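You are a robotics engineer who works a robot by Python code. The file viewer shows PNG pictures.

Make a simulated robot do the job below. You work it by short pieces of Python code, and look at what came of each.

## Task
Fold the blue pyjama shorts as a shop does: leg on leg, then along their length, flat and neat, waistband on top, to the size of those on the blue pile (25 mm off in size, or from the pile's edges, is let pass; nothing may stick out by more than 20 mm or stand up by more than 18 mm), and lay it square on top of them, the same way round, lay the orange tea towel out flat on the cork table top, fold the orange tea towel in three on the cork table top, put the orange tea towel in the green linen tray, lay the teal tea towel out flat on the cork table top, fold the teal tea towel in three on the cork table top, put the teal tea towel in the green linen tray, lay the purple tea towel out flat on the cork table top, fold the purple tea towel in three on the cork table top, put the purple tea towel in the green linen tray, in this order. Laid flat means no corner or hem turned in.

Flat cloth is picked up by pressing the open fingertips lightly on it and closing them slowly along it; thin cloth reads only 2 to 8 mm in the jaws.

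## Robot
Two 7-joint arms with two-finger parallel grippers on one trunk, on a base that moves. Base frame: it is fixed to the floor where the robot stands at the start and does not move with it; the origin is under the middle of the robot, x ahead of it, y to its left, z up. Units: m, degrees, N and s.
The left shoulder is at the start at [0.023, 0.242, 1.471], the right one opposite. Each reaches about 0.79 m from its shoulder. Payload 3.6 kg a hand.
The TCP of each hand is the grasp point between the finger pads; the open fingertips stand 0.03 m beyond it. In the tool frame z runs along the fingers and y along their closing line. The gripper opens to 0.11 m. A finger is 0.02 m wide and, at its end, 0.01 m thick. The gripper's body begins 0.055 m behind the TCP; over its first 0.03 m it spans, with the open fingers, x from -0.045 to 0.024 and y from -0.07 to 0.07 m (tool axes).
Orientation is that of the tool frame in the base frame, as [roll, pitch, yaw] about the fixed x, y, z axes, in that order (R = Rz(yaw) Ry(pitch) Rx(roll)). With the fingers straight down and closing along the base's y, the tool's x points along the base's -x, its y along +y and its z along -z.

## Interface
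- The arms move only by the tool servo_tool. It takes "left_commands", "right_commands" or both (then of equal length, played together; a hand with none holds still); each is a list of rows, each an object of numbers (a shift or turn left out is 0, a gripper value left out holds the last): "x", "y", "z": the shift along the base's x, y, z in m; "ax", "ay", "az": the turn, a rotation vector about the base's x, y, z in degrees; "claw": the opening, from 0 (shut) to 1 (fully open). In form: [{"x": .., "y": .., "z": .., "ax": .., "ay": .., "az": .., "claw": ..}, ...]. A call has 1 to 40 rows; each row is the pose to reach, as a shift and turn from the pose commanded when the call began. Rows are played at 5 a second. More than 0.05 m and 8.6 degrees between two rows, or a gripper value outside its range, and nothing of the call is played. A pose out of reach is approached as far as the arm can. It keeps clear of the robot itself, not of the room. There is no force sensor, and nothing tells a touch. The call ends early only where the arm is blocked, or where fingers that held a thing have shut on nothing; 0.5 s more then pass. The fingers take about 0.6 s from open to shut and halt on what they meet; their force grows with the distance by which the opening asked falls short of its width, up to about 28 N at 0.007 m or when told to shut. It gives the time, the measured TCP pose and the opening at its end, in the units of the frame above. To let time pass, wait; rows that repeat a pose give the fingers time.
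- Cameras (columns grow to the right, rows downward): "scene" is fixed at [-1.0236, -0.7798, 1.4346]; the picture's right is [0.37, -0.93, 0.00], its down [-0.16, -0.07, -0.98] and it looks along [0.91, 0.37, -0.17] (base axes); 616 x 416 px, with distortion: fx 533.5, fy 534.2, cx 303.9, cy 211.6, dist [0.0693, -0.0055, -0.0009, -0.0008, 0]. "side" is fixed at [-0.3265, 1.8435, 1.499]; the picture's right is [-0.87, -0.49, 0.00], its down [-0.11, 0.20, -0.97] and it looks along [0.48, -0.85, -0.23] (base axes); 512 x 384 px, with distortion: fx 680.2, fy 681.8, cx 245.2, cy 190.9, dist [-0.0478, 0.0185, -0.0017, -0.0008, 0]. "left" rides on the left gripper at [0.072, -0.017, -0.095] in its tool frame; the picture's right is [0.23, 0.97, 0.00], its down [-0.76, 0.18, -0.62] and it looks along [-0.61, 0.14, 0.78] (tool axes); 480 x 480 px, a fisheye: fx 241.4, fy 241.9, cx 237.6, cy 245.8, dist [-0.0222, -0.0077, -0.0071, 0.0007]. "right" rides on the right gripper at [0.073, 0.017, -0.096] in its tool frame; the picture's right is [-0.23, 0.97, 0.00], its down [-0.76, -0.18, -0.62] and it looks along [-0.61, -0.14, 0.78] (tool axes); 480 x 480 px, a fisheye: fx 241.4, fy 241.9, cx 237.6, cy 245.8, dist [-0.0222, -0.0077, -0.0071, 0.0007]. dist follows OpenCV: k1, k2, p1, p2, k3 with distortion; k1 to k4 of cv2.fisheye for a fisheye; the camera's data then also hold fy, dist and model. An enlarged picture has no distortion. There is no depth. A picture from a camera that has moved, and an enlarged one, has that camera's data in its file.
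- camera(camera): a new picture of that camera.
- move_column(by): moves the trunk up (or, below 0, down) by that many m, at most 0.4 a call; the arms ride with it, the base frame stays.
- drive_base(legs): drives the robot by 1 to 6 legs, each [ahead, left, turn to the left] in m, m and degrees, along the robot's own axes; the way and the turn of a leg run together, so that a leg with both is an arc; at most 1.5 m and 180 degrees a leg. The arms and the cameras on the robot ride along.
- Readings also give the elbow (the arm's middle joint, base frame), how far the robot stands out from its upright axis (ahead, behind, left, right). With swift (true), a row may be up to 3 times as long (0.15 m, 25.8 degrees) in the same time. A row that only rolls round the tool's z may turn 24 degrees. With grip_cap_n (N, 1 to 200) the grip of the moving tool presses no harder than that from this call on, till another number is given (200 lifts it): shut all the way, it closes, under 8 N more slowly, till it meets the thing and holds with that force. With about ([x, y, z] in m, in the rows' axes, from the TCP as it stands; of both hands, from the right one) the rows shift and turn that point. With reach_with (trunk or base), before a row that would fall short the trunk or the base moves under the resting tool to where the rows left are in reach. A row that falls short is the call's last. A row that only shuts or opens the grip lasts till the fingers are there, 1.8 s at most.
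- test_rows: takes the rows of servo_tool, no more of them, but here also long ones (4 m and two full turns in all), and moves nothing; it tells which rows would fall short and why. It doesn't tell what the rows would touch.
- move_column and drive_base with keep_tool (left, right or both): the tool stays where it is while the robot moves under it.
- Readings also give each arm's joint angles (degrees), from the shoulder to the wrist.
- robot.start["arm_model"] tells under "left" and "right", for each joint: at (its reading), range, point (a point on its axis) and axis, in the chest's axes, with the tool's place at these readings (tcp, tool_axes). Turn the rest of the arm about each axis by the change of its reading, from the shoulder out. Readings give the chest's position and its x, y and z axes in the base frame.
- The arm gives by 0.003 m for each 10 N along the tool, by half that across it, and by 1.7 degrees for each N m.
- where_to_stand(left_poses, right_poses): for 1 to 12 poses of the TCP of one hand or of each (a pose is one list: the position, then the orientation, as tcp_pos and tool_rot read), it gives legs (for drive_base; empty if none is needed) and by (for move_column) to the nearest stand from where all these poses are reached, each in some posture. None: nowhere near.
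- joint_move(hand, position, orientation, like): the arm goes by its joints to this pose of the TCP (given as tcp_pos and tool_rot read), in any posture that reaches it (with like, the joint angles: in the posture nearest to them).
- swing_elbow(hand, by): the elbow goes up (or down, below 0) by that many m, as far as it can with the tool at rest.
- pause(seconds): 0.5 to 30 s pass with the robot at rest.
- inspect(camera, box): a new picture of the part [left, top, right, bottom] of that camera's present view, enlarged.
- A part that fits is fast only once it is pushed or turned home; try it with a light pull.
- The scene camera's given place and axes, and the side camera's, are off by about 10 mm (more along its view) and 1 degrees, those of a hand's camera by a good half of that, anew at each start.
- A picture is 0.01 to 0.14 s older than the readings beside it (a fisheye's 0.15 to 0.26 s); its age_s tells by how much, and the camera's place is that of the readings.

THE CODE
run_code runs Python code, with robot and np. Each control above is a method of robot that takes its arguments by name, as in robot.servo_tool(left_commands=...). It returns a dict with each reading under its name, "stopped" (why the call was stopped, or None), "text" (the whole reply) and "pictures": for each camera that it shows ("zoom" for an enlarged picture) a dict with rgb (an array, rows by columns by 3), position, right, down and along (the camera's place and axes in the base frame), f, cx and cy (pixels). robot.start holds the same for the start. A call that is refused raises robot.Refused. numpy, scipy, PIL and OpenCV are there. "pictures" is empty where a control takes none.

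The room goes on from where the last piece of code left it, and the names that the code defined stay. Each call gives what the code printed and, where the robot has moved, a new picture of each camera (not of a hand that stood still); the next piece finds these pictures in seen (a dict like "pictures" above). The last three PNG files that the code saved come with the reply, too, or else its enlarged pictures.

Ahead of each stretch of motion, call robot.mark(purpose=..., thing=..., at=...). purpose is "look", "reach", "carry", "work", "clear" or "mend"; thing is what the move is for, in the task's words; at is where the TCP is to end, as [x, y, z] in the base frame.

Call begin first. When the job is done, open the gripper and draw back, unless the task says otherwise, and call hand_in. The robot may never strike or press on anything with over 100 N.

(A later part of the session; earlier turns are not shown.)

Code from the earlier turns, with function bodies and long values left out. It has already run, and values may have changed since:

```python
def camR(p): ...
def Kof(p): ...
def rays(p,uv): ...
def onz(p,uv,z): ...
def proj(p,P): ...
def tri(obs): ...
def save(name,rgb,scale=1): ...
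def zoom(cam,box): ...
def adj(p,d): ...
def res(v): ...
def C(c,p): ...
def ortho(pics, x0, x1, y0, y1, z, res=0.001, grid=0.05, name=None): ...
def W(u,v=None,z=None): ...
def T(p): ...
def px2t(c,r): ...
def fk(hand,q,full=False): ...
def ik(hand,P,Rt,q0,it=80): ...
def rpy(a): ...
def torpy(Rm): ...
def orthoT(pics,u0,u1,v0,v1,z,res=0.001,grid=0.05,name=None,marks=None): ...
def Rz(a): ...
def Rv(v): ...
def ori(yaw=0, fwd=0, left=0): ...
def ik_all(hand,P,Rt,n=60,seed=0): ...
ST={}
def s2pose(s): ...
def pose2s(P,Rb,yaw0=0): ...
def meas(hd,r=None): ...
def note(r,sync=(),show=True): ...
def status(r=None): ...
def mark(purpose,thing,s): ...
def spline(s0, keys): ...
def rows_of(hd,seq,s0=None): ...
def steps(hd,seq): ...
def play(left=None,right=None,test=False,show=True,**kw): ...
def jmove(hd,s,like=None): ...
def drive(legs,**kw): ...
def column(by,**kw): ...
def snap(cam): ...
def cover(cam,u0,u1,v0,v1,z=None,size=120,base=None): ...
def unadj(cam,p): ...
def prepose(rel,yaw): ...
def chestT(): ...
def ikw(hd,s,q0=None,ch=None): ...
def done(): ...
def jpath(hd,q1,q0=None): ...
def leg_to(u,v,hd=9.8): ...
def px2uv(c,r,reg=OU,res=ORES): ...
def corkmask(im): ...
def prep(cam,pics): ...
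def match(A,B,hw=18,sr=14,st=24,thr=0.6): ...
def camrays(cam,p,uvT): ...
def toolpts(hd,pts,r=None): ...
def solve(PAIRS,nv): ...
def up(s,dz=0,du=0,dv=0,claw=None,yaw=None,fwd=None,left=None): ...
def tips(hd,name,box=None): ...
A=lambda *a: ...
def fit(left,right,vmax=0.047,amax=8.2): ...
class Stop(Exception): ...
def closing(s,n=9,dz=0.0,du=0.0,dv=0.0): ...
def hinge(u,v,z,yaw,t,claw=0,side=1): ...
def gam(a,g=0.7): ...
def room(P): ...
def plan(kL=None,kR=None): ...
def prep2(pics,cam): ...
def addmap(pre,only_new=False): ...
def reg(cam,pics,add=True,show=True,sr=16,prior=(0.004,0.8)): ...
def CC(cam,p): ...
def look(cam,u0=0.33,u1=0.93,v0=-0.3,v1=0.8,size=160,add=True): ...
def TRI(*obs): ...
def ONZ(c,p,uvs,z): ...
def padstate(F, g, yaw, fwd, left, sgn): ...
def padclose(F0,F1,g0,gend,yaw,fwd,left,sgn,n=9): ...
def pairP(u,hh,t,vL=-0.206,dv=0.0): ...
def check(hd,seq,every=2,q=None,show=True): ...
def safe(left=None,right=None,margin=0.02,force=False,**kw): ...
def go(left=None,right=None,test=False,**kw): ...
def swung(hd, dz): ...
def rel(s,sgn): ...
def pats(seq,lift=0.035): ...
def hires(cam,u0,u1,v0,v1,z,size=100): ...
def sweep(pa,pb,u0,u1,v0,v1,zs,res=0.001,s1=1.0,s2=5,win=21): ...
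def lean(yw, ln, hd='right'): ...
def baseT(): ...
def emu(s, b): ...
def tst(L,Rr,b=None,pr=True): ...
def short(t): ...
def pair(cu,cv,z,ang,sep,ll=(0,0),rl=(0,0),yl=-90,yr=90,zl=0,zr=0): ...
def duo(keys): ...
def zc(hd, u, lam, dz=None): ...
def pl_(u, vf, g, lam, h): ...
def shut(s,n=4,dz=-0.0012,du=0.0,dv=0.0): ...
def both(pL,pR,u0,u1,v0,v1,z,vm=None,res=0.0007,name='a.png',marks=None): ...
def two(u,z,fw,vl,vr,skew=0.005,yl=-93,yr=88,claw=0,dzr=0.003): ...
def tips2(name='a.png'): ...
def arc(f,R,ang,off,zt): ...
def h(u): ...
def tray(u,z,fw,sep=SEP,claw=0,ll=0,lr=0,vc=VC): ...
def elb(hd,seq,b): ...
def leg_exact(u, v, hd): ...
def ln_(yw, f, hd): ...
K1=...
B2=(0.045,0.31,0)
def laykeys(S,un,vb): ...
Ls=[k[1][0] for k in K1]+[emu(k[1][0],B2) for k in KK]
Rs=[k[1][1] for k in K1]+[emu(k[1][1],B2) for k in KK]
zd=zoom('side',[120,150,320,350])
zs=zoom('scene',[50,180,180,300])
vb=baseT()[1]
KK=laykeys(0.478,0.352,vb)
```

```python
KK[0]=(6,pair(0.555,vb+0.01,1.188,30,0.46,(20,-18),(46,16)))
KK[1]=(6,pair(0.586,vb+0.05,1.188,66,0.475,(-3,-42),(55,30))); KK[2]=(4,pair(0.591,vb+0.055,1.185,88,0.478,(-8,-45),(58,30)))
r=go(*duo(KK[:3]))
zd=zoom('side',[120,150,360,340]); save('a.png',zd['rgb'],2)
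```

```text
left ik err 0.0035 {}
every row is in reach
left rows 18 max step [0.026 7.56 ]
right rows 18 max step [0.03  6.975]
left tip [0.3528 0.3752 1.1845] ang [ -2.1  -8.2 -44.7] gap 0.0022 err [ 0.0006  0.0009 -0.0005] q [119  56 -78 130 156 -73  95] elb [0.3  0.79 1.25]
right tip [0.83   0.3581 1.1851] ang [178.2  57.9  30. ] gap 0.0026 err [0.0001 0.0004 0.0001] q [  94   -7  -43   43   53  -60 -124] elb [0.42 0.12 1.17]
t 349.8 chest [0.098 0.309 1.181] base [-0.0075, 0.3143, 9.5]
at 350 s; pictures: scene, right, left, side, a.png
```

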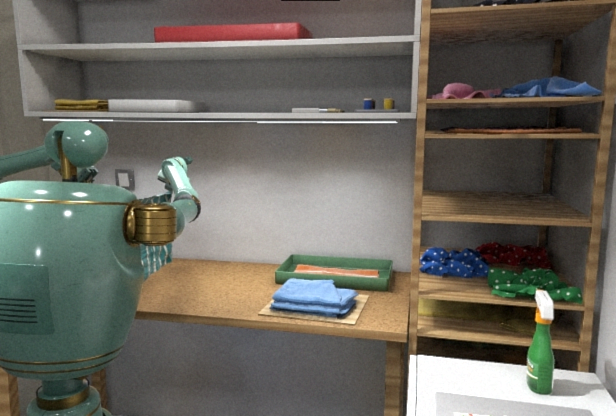

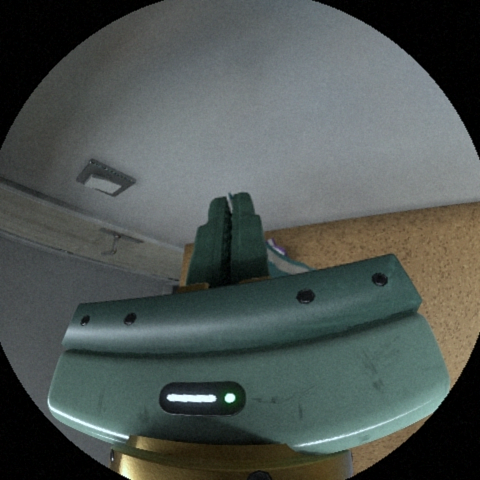

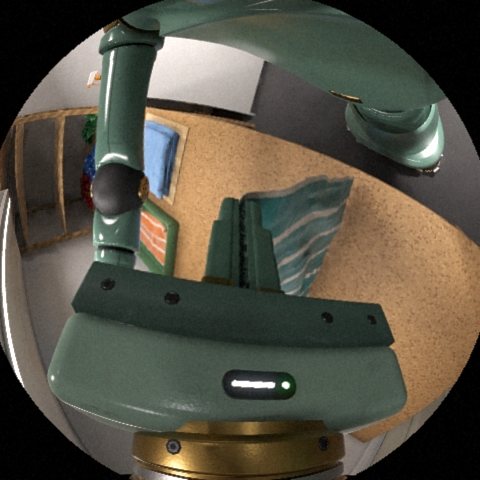

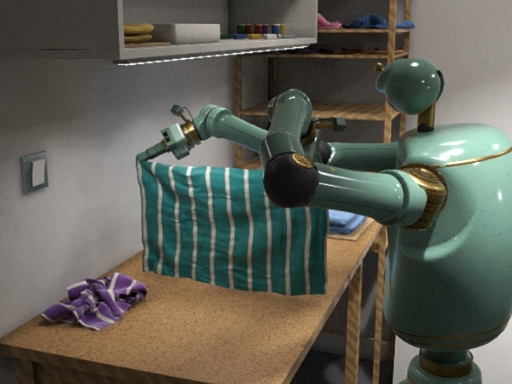

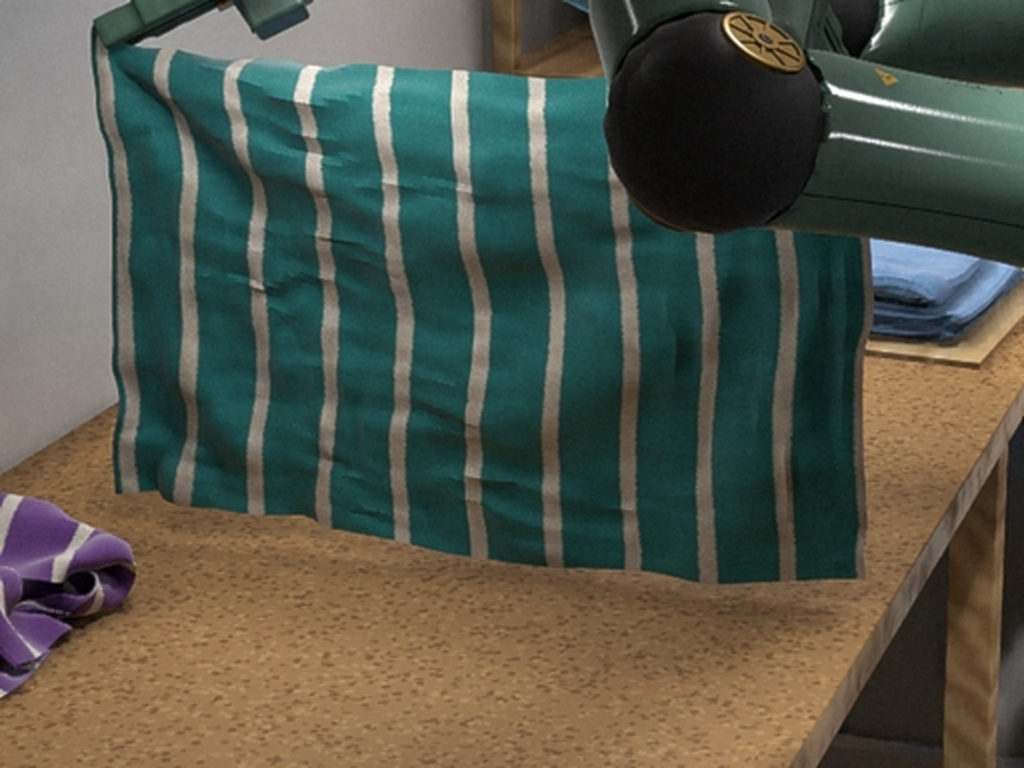

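```python
S=0.482; cu=0.350+S/2
K=[(4,pair(cu,vb+0.025,1.125,90,S,(-8,-36),(56,27))),(5,pair(cu,vb-0.06,1.04,90,S,(-10,-22),(53,18))),(5,pair(cu,vb-0.09,0.955,90,S,(-10,-10),(50,12)))]
mark('work','teal tea towel',K[-1][1][0])
r=go(*duo(K))
zd=zoom('side',[120,190,360,340]); save('a.png',zd['rgb'],2)
```

```text
every row is in reach
left rows 14 max step [0.027 2.979]
right rows 14 max step [0.026 2.101]
left tip [0.3498 0.2217 0.9548] ang [  0.1  -9.9 -10.2] gap 0.0024 err [-0.0002  0.0007 -0.0002] q [ 116    2 -106  109  129  -68  118] elb [0.42 0.53 1.26]
right tip [0.8316 0.2214 0.9553] ang [180.   49.8  12. ] gap 0.0026 err [-0.0004  0.0004  0.0003] q [  74    7  -51   52   46  -60 -127] elb [0.41 0.05 1.06]
t 353.2 chest [0.098 0.309 1.18 ] base [-0.0075, 0.3143, 9.5]
at 353 s; pictures: scene, right, left, side, a.png
```

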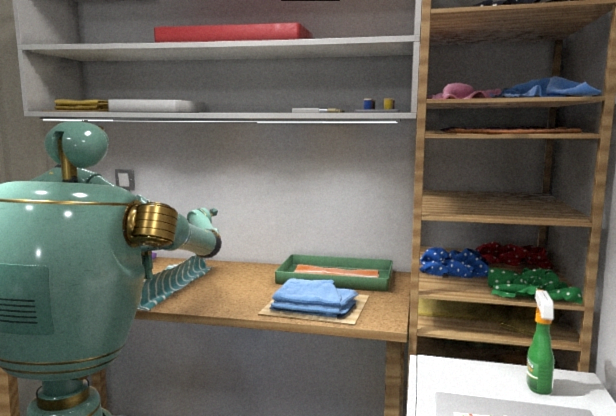

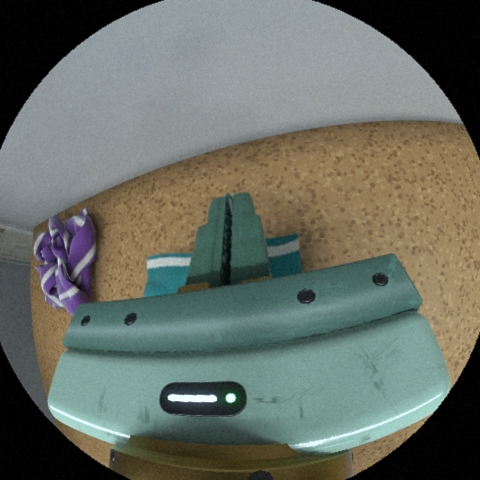

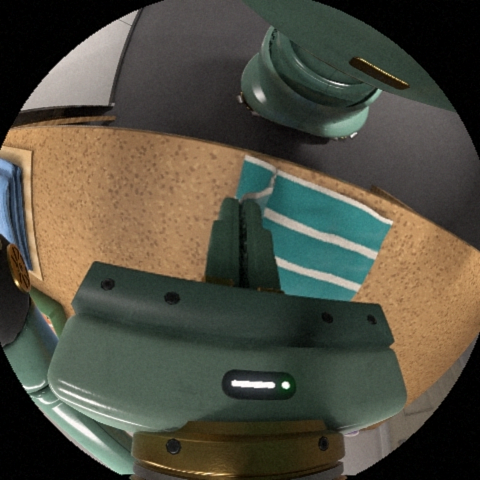

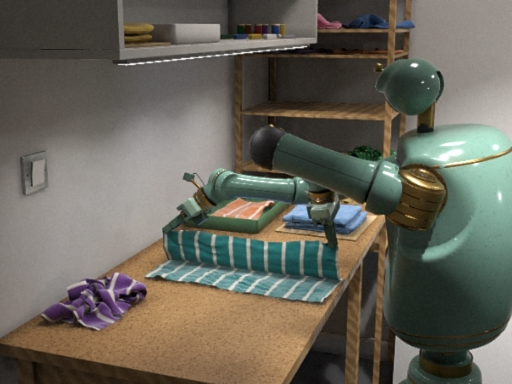

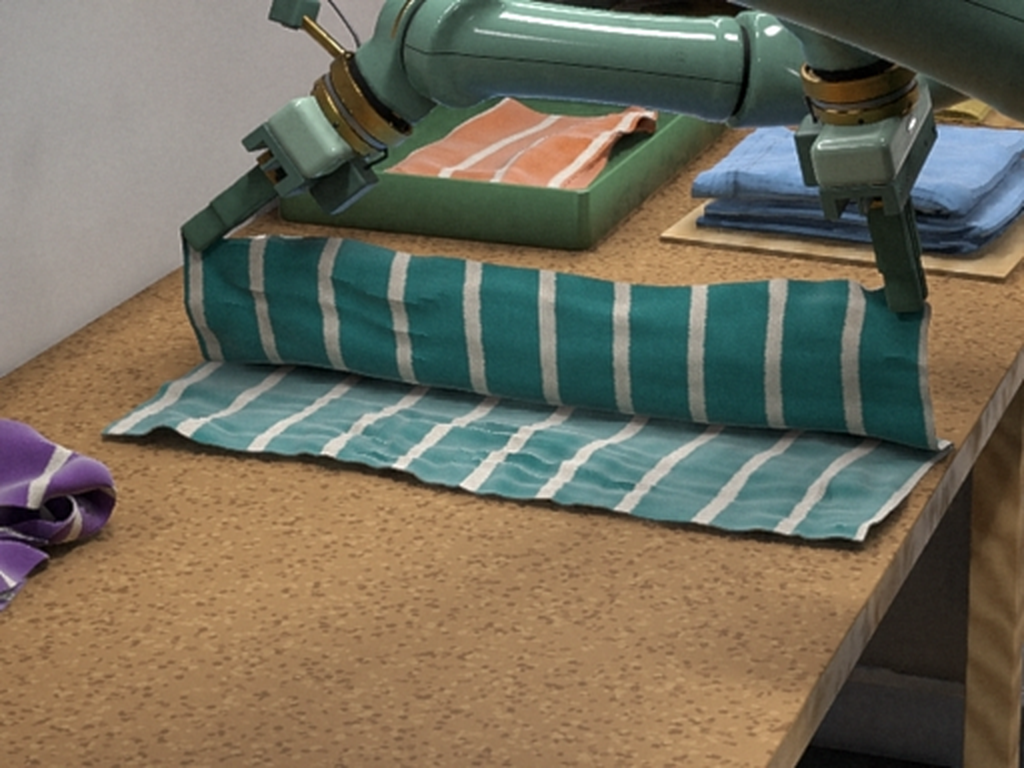

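```python
b=baseT(); mark('work','teal tea towel',up(ST['left'],-0.08,0.008,-0.17))
r=drive([leg_exact(b[0]+0.008,b[1]-0.135,b[2])])
zd=zoom('side',[130,190,360,340]); save('a.png',zd['rgb'],2)
tips2('b.png')
```

```text
left tip [0.3579 0.0874 0.9553] ang [  0.1 -10.   -9.9] gap 0.0024 err [0. 0. 0.] q [ 116    2 -106  109  130  -68  118] elb [0.43 0.4  1.26]
right tip [0.8395 0.0864 0.9554] ang [179.9  49.8  12. ] gap 0.0026 err [0. 0. 0.] q [  74    7  -51   52   46  -60 -127] elb [ 0.42 -0.09  1.06]
t 355.2 chest [0.107 0.175 1.18 ] base [0.0211, 0.1833, 9.5]
at 355 s; pictures: scene, right, left, side, a.png, b.png
```

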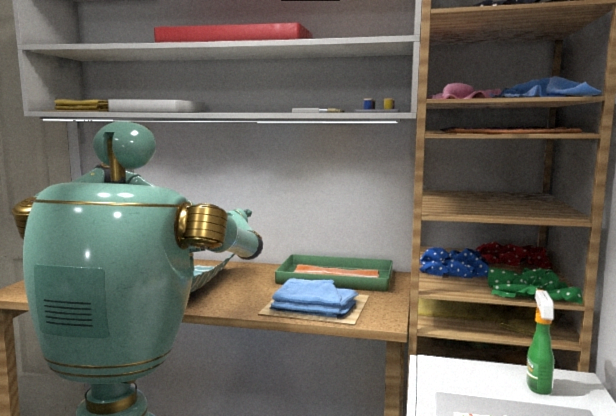

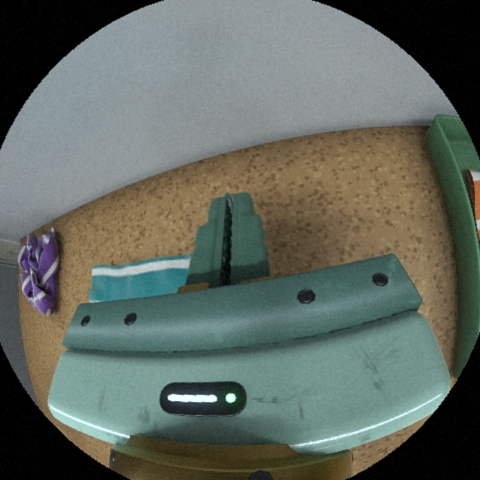

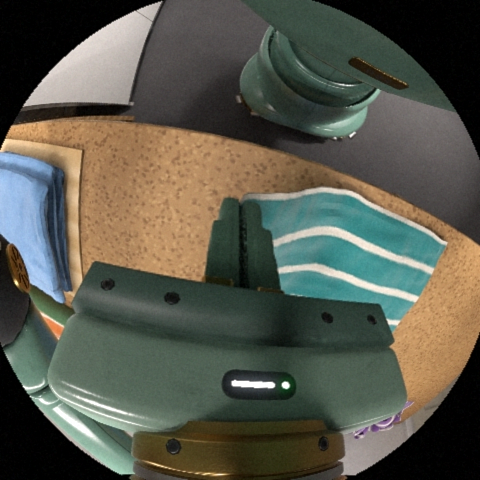

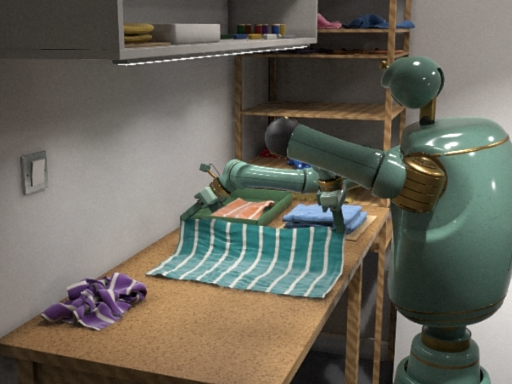

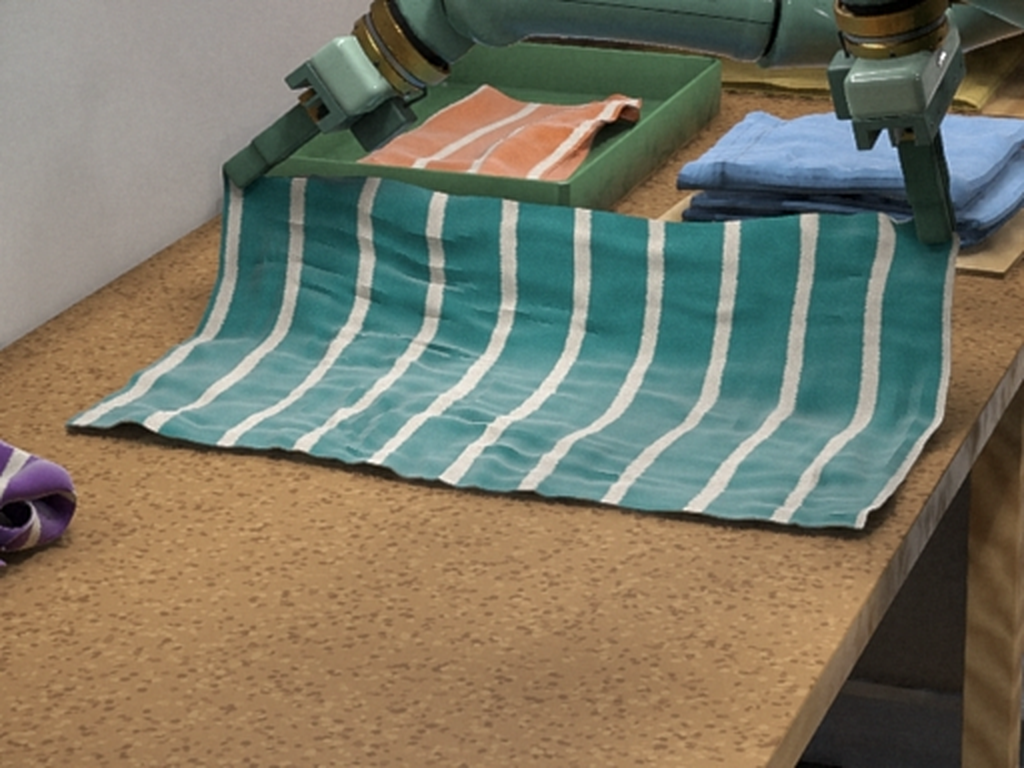

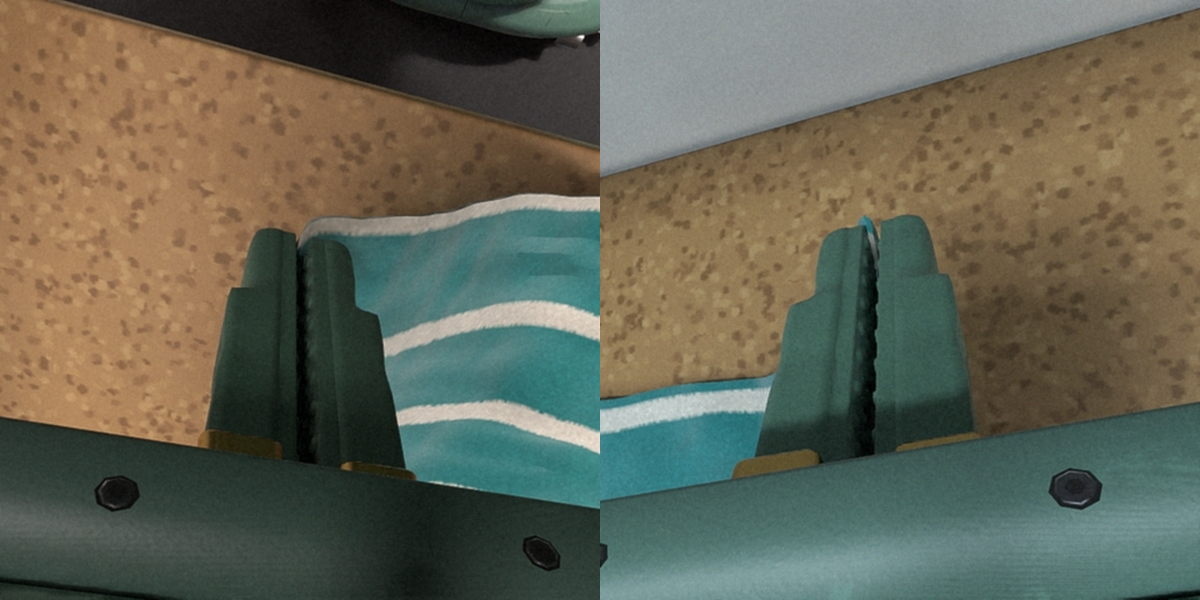

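```python
el=A(0.357,0.056,0.872,0,-9,0,0); er=A(0.838,0.053,0.883,180,48,0,0)
hl=A(0.385,0.34,0.98,-90,0,0,0.31); hr=A(0.385,0.045,0.98,90,0,0,0.31)
L=[(6,el),(3,up(el,-0.002,0,-0.008,claw=0.25)),(2,up(el,-0.003,0,-0.028,claw=0.25))]
Rr=[(6,er),(3,up(er,-0.002,0,-0.008,claw=0.25)),(2,up(er,-0.003,0,-0.034,claw=0.25))]
L2=[(3,A(0.365,0.05,0.915,-4,-6,0,0.31)),(6,A(0.385,0.22,0.975,-45,0,0,0.31)),(7,hl)]
R2=[(3,A(0.80,0.01,0.93,174,40,0,0.31)),(6,A(0.60,0.01,0.985,135,12,0,0.31)),(7,hr)]
_=go(L+L2,Rr+R2,test=True)
```

```text
right ik err 0.0001 {'body-table': (0.043, 10)}
left rows 28 max step [0.03  7.882]
right rows 28 max step [0.037 8.173]
every row is in reach
at 355 s; pictures: scene, side
```

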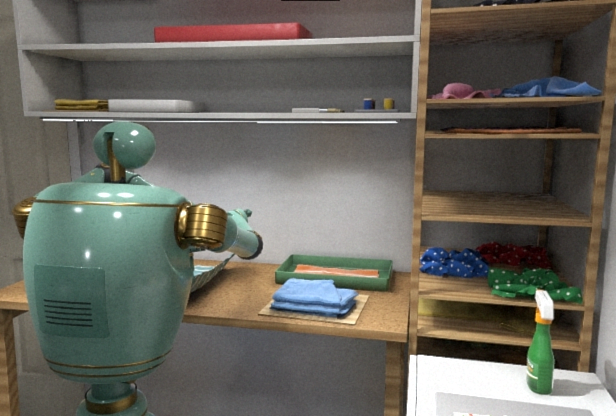

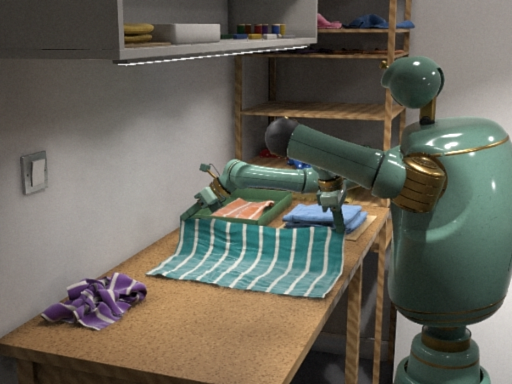

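```python
el=A(0.357,0.052,0.874,0,-9,0,0); er=A(0.838,0.049,0.886,180,48,0,0)
mark('clear','teal tea towel',el)
r=go([(6,el),(3,up(el,0.004,0,-0.008,claw=0.45))],[(6,er),(3,up(er,0.004,0,-0.008,claw=0.45))])
zd=zoom('side',[135,205,365,320]); save('a.png',zd['rgb'],2)
tips2('b.png')
zs=zoom('scene',[185,250,265,315]); save('c.png',zs['rgb'],2)
```

```text
every row is in reach
left rows 9 max step [0.02  2.203]
right rows 9 max step [0.016 2.611]
left tip [0.357  0.0439 0.8779] ang [-0.1 -9.  -0.1] gap 0.0496 err [-0.     -0.0001 -0.0001] q [ 109  -16 -114   91  131  -73  118] elb [0.42 0.31 1.22]
right tip [0.8381 0.0409 0.8901] ang [180.2  48.    0.2] gap 0.0496 err [ 0.0001 -0.0001  0.0001] q [  72    6  -55   45   38  -59 -125] elb [ 0.41 -0.08  1.05]
t 357.4 chest [0.107 0.175 1.18 ] base [0.0211, 0.1832, 9.5]
at 357 s; pictures: scene, right, left, side, a.png, b.png, c.png
```

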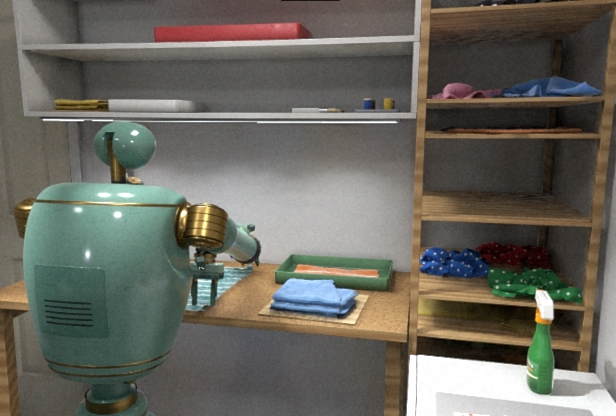

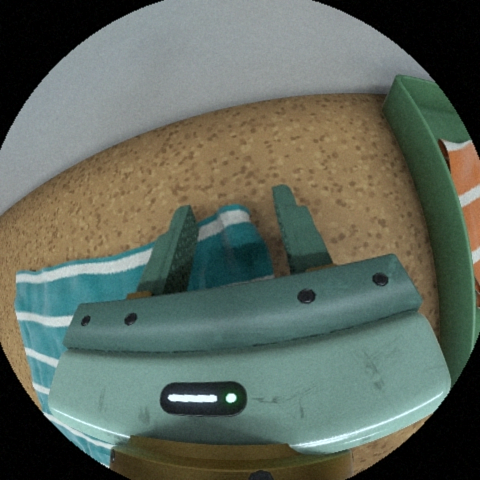

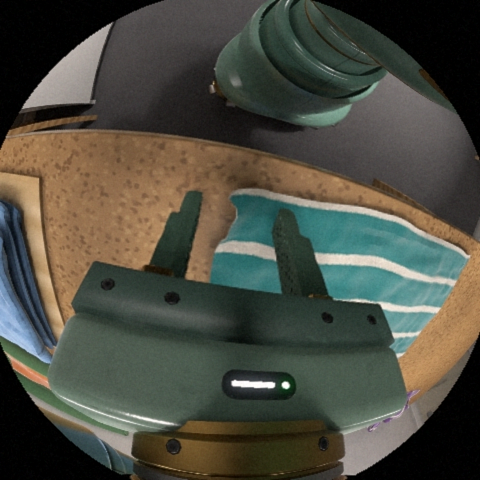

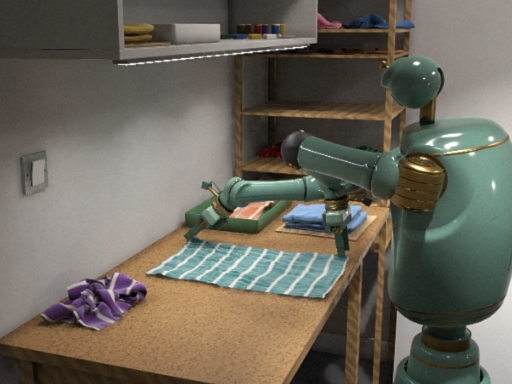

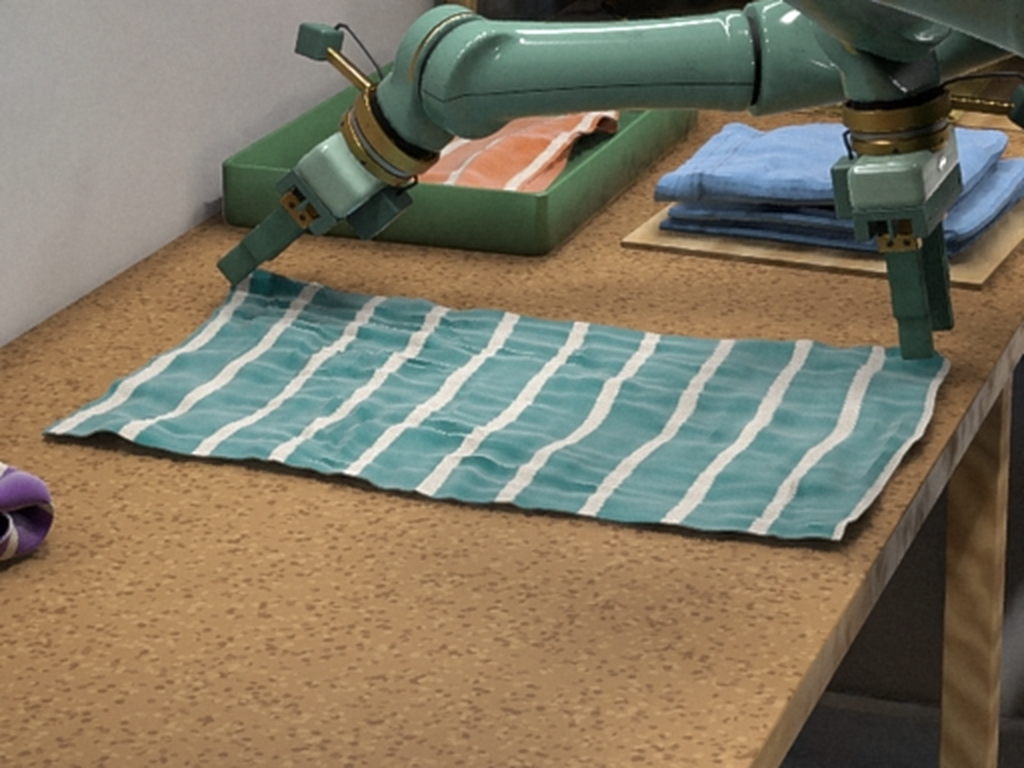

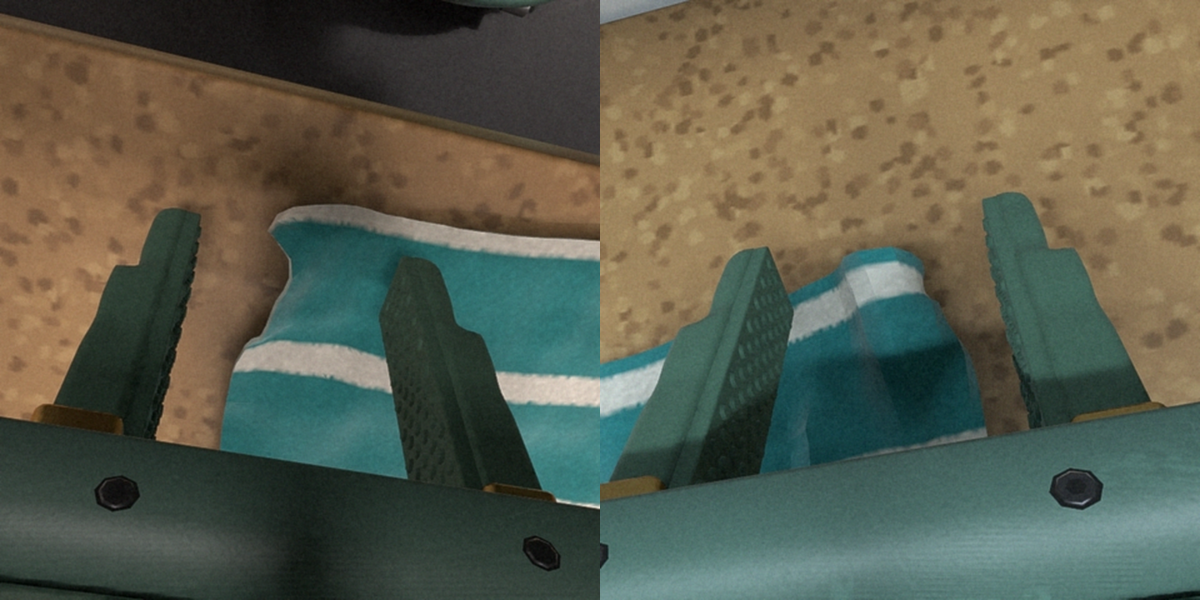

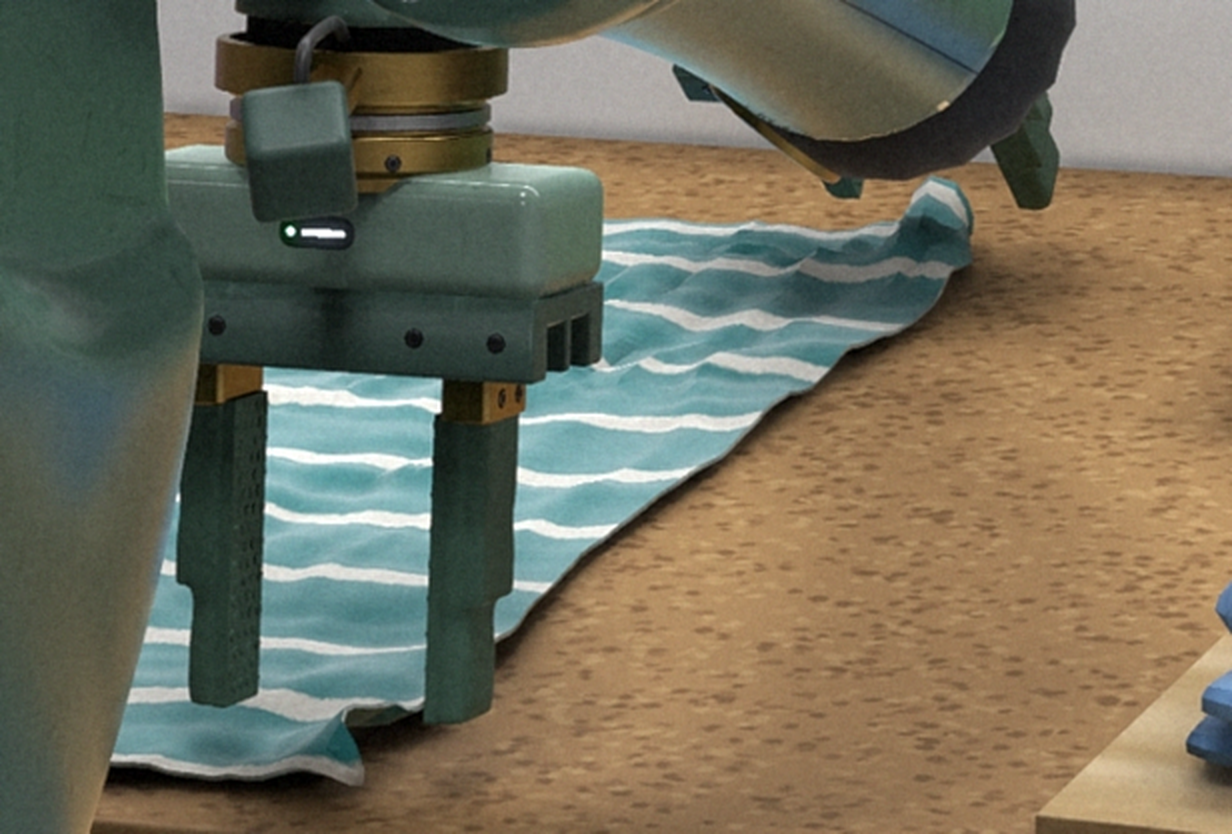

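```python
zs=zoom('scene',[240,256,264,274]); save('a.png',gam(zs['rgb']),2)
_=look('right',0.72,0.93,-0.09,0.02,size=120)
pR=hires('right',0.78,0.88,0.0,0.10,0.866,size=100)
orthoT(pR,0.78,0.88,0.0,0.10,0.863,res=0.000125,grid=0.01,name='b.png')
z2=zoom('right',[200,180,280,260]); save('c.png',z2['rgb'],2)
```

```text
right reg n 17 med 0.06 mm; rot [0.32 0.9  0.6 ] true-told tip mm [-3.5  4.6 -3.9]
at 357 s; pictures: a.png, b.png, c.png
```

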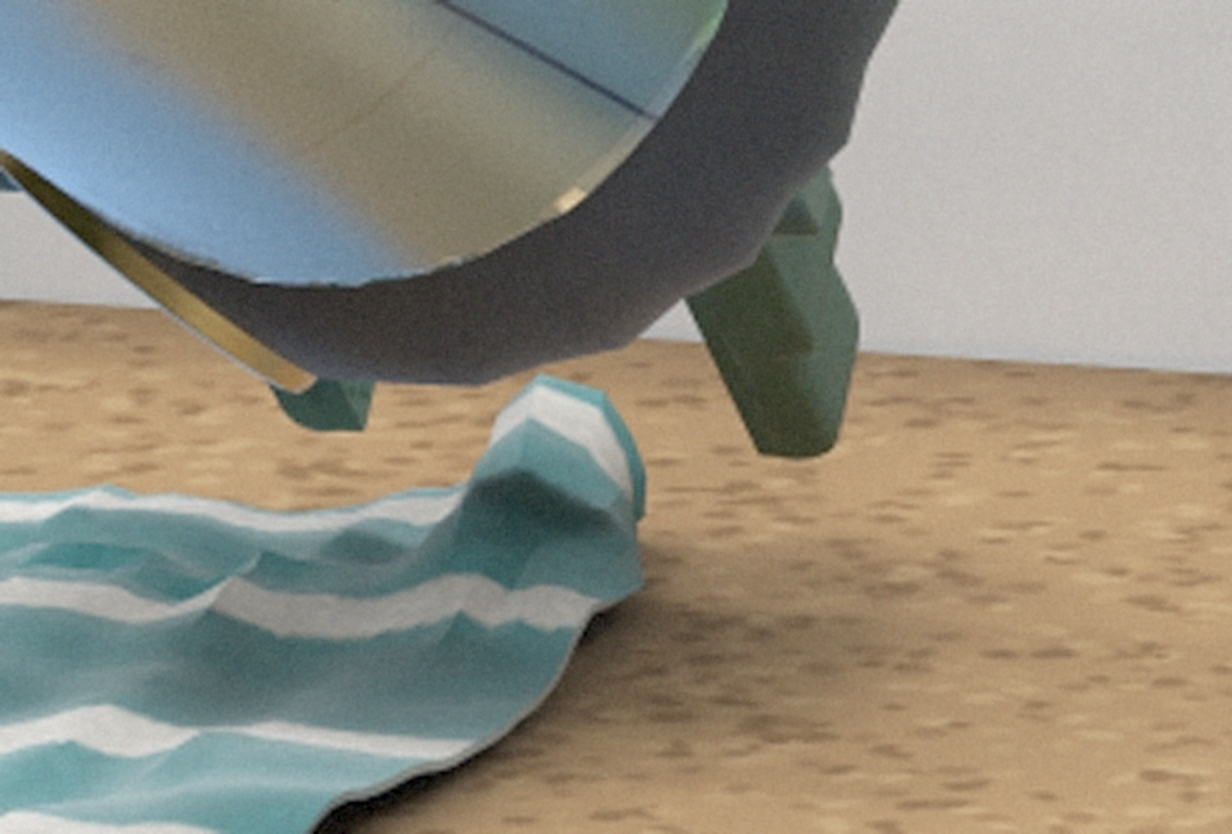

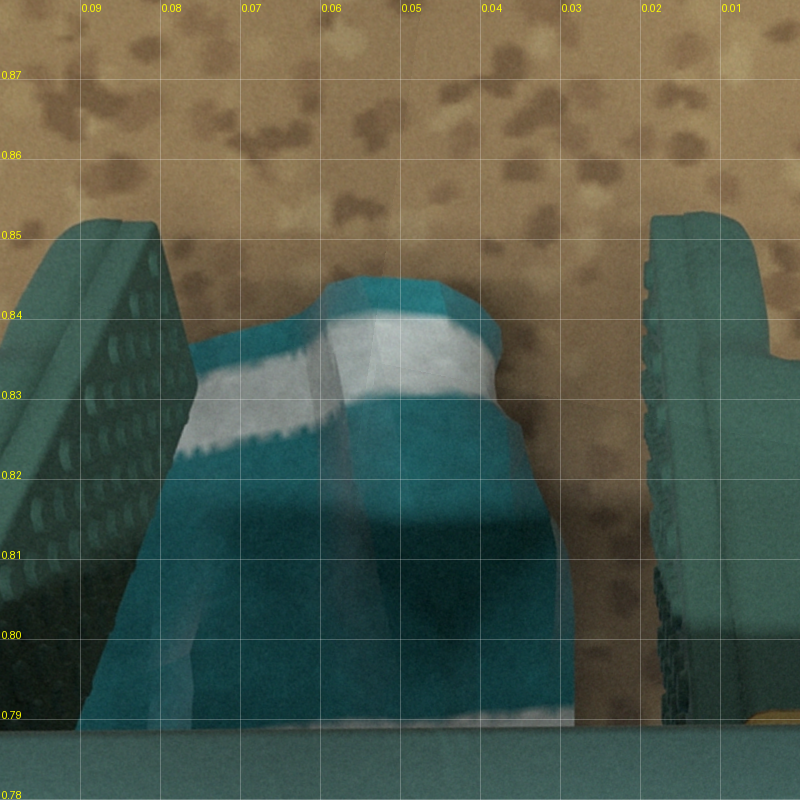

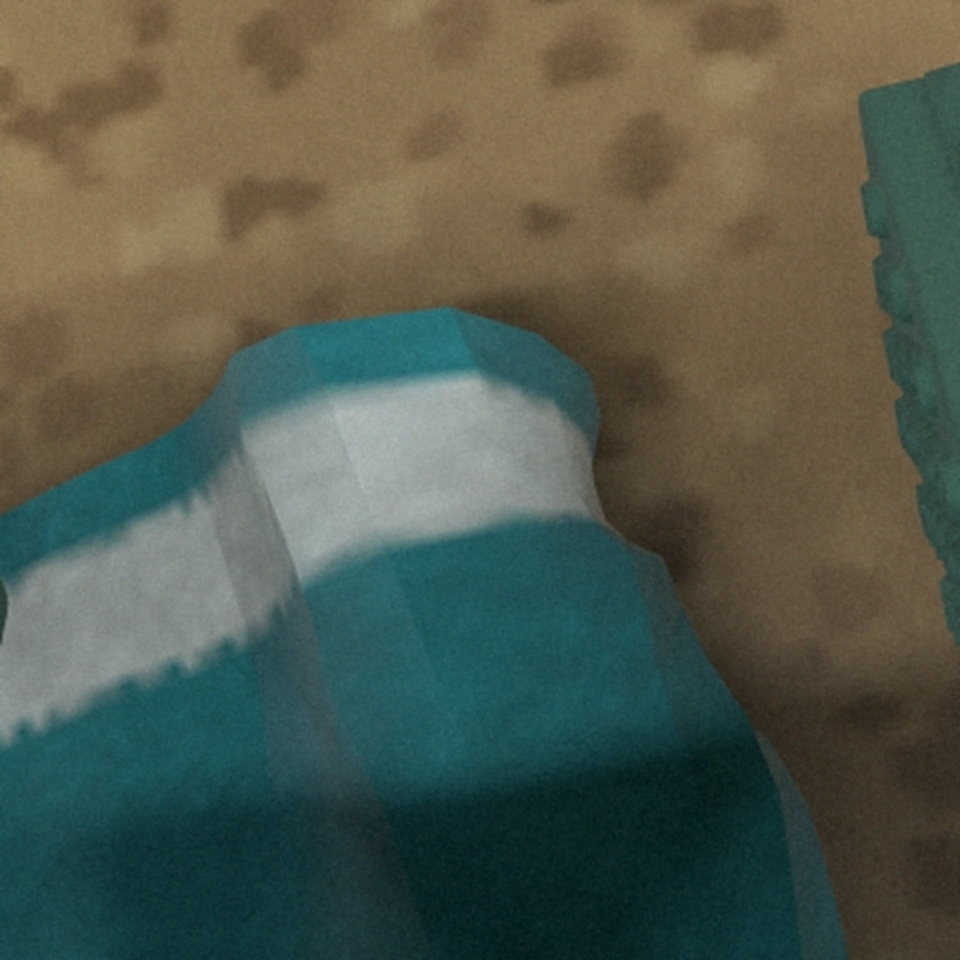

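```python
s0=A(0.836,0.0735,0.897,180,48,0,0.45); s1=A(0.836,0.084,0.884,180,48,0,0.45); s2=A(0.836,0.092,0.8745,180,48,0,0.45)
mark('work','teal tea towel',s2)
L=[(3,A(0.365,0.06,0.92,-6,-6,0,0.4)),(6,A(0.385,0.22,0.975,-45,0,0,0.31)),(7,hl)]
Rr=[(3,up(ST['right'],0.017,0,0.008)),(3,s0),(3,s1),(3,s2),(4,up(s2,0.018,0,-0.012))]
r=go(L,Rr)
zs=zoom('scene',[236,254,268,278]); save('a.png',gam(zs['rgb']),2)
pR=hires('right',0.78,0.88,0.0,0.10,0.866,size=100)
orthoT(pR,0.76,0.88,0.0,0.12,0.863,res=0.00016,grid=0.01,name='b.png')
```

```text
right ik err 0.0001 {'body-table': (0.04, 10)}
every row is in reach
left rows 16 max step [0.035 7.9  ]
right rows 16 max step [0.011 0.   ]
left tip [0.3848 0.3403 0.9793] ang [-89.9   0.2   0. ] gap 0.0344 err [-0.0002  0.0003 -0.0007] q [ 113   48 -100  138  128 -101   31] elb [0.35 0.63 1.23]
right tip [0.8356 0.0791 0.8922] ang [180.1  47.9   0.1] gap 0.0496 err [-0.0004 -0.0009 -0.0003] q [  74    1  -56   40   35  -59 -122] elb [ 0.41 -0.05  1.06]
t 361.1 chest [0.106 0.174 1.181] base [0.0211, 0.1832, 9.5]
at 361 s; pictures: scene, right, left, side, a.png, b.png
```

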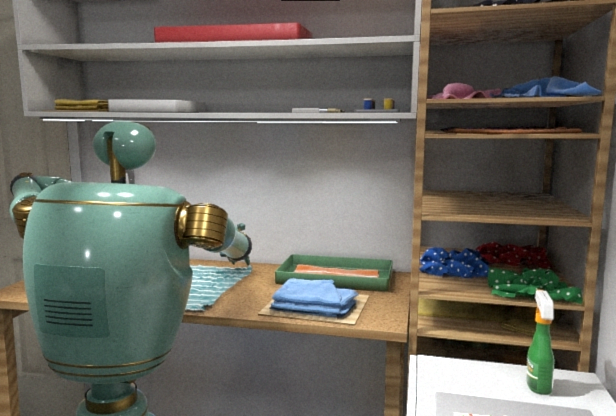

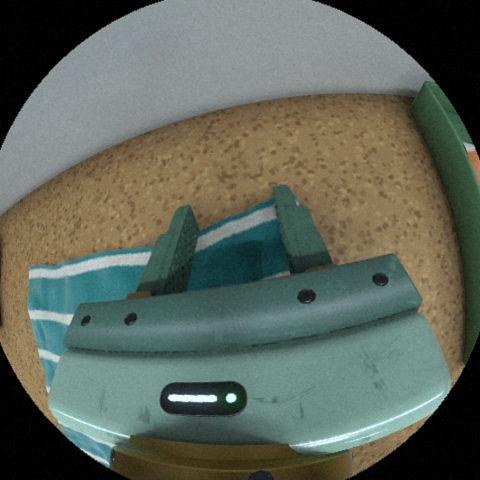

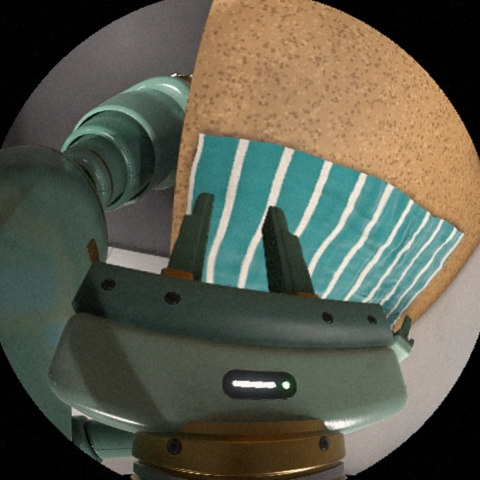

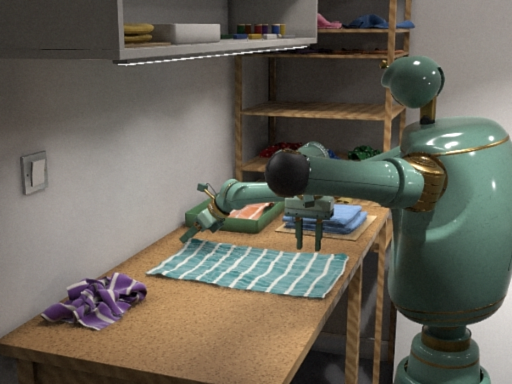

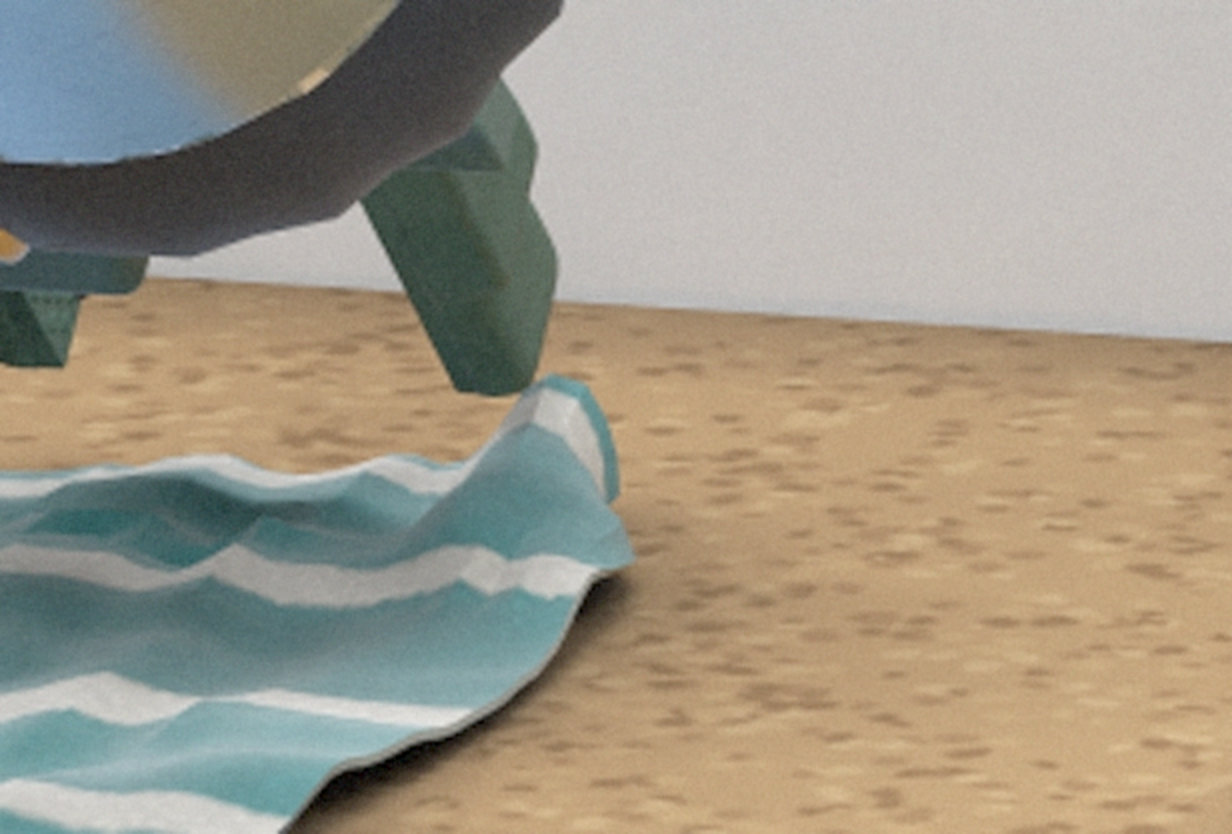

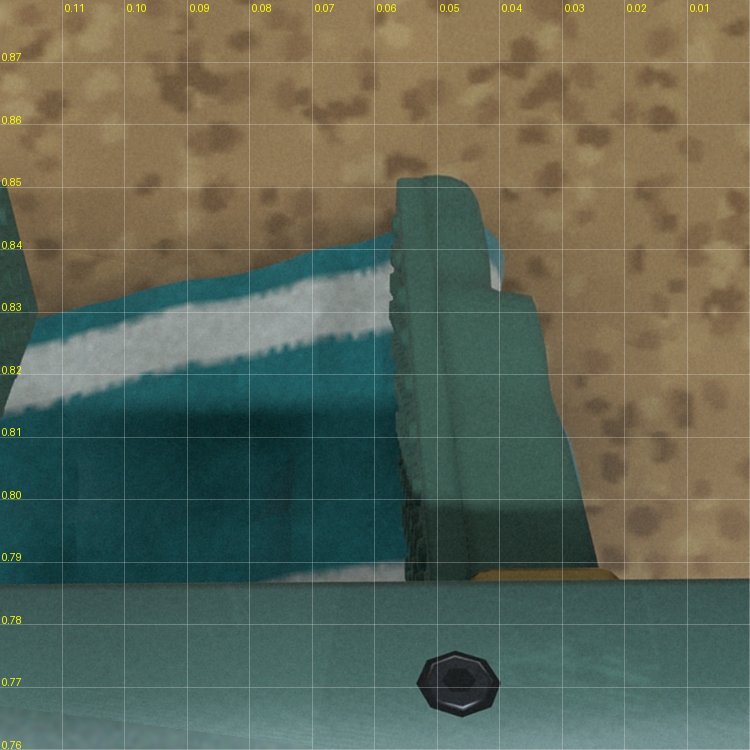

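```python
def rf(vf,hh): return A(0.845,vf+0.03-0.0046,0.8742+hh,180,52,0,0.45)
Rr=[(3,rf(0.040,0.022)),(3,rf(0.046,0.009)),(2,rf(0.051,0.0)),(3,rf(0.063,-0.001)),(4,rf(0.038,-0.001)),(4,rf(0.030,0.022))]
mark('work','teal tea towel',Rr[2][1])
r=go(None,Rr)
zs=zoom('scene',[236,254,268,278]); save('a.png',gam(zs['rgb']),2)
pR=hires('right',0.78,0.88,0.0,0.10,0.866,size=100)
orthoT(pR,0.76,0.88,0.0,0.12,0.863,res=0.00016,grid=0.01,name='b.png')
```

```text
right ik err 0.0002 {'body-table': (0.03, 10)}
every row is in reach
right rows 19 max step [0.008 1.704]
left tip [0.3847 0.34   0.9797] ang [-89.9   0.2  -0.1] gap 0.0344 err [-0.0003  0.     -0.0003] q [ 113   48 -100  138  128 -100   31] elb [0.35 0.63 1.23]
right tip [0.8451 0.0553 0.8966] ang [180.1  51.8   0.1] gap 0.0496 err [ 0.0001 -0.0001  0.0004] q [  72    5  -57   43   32  -54 -122] elb [ 0.41 -0.07  1.05]
t 365.4 chest [0.106 0.175 1.181] base [0.0211, 0.1832, 9.5]
at 365 s; pictures: scene, right, side, a.png, b.png
```

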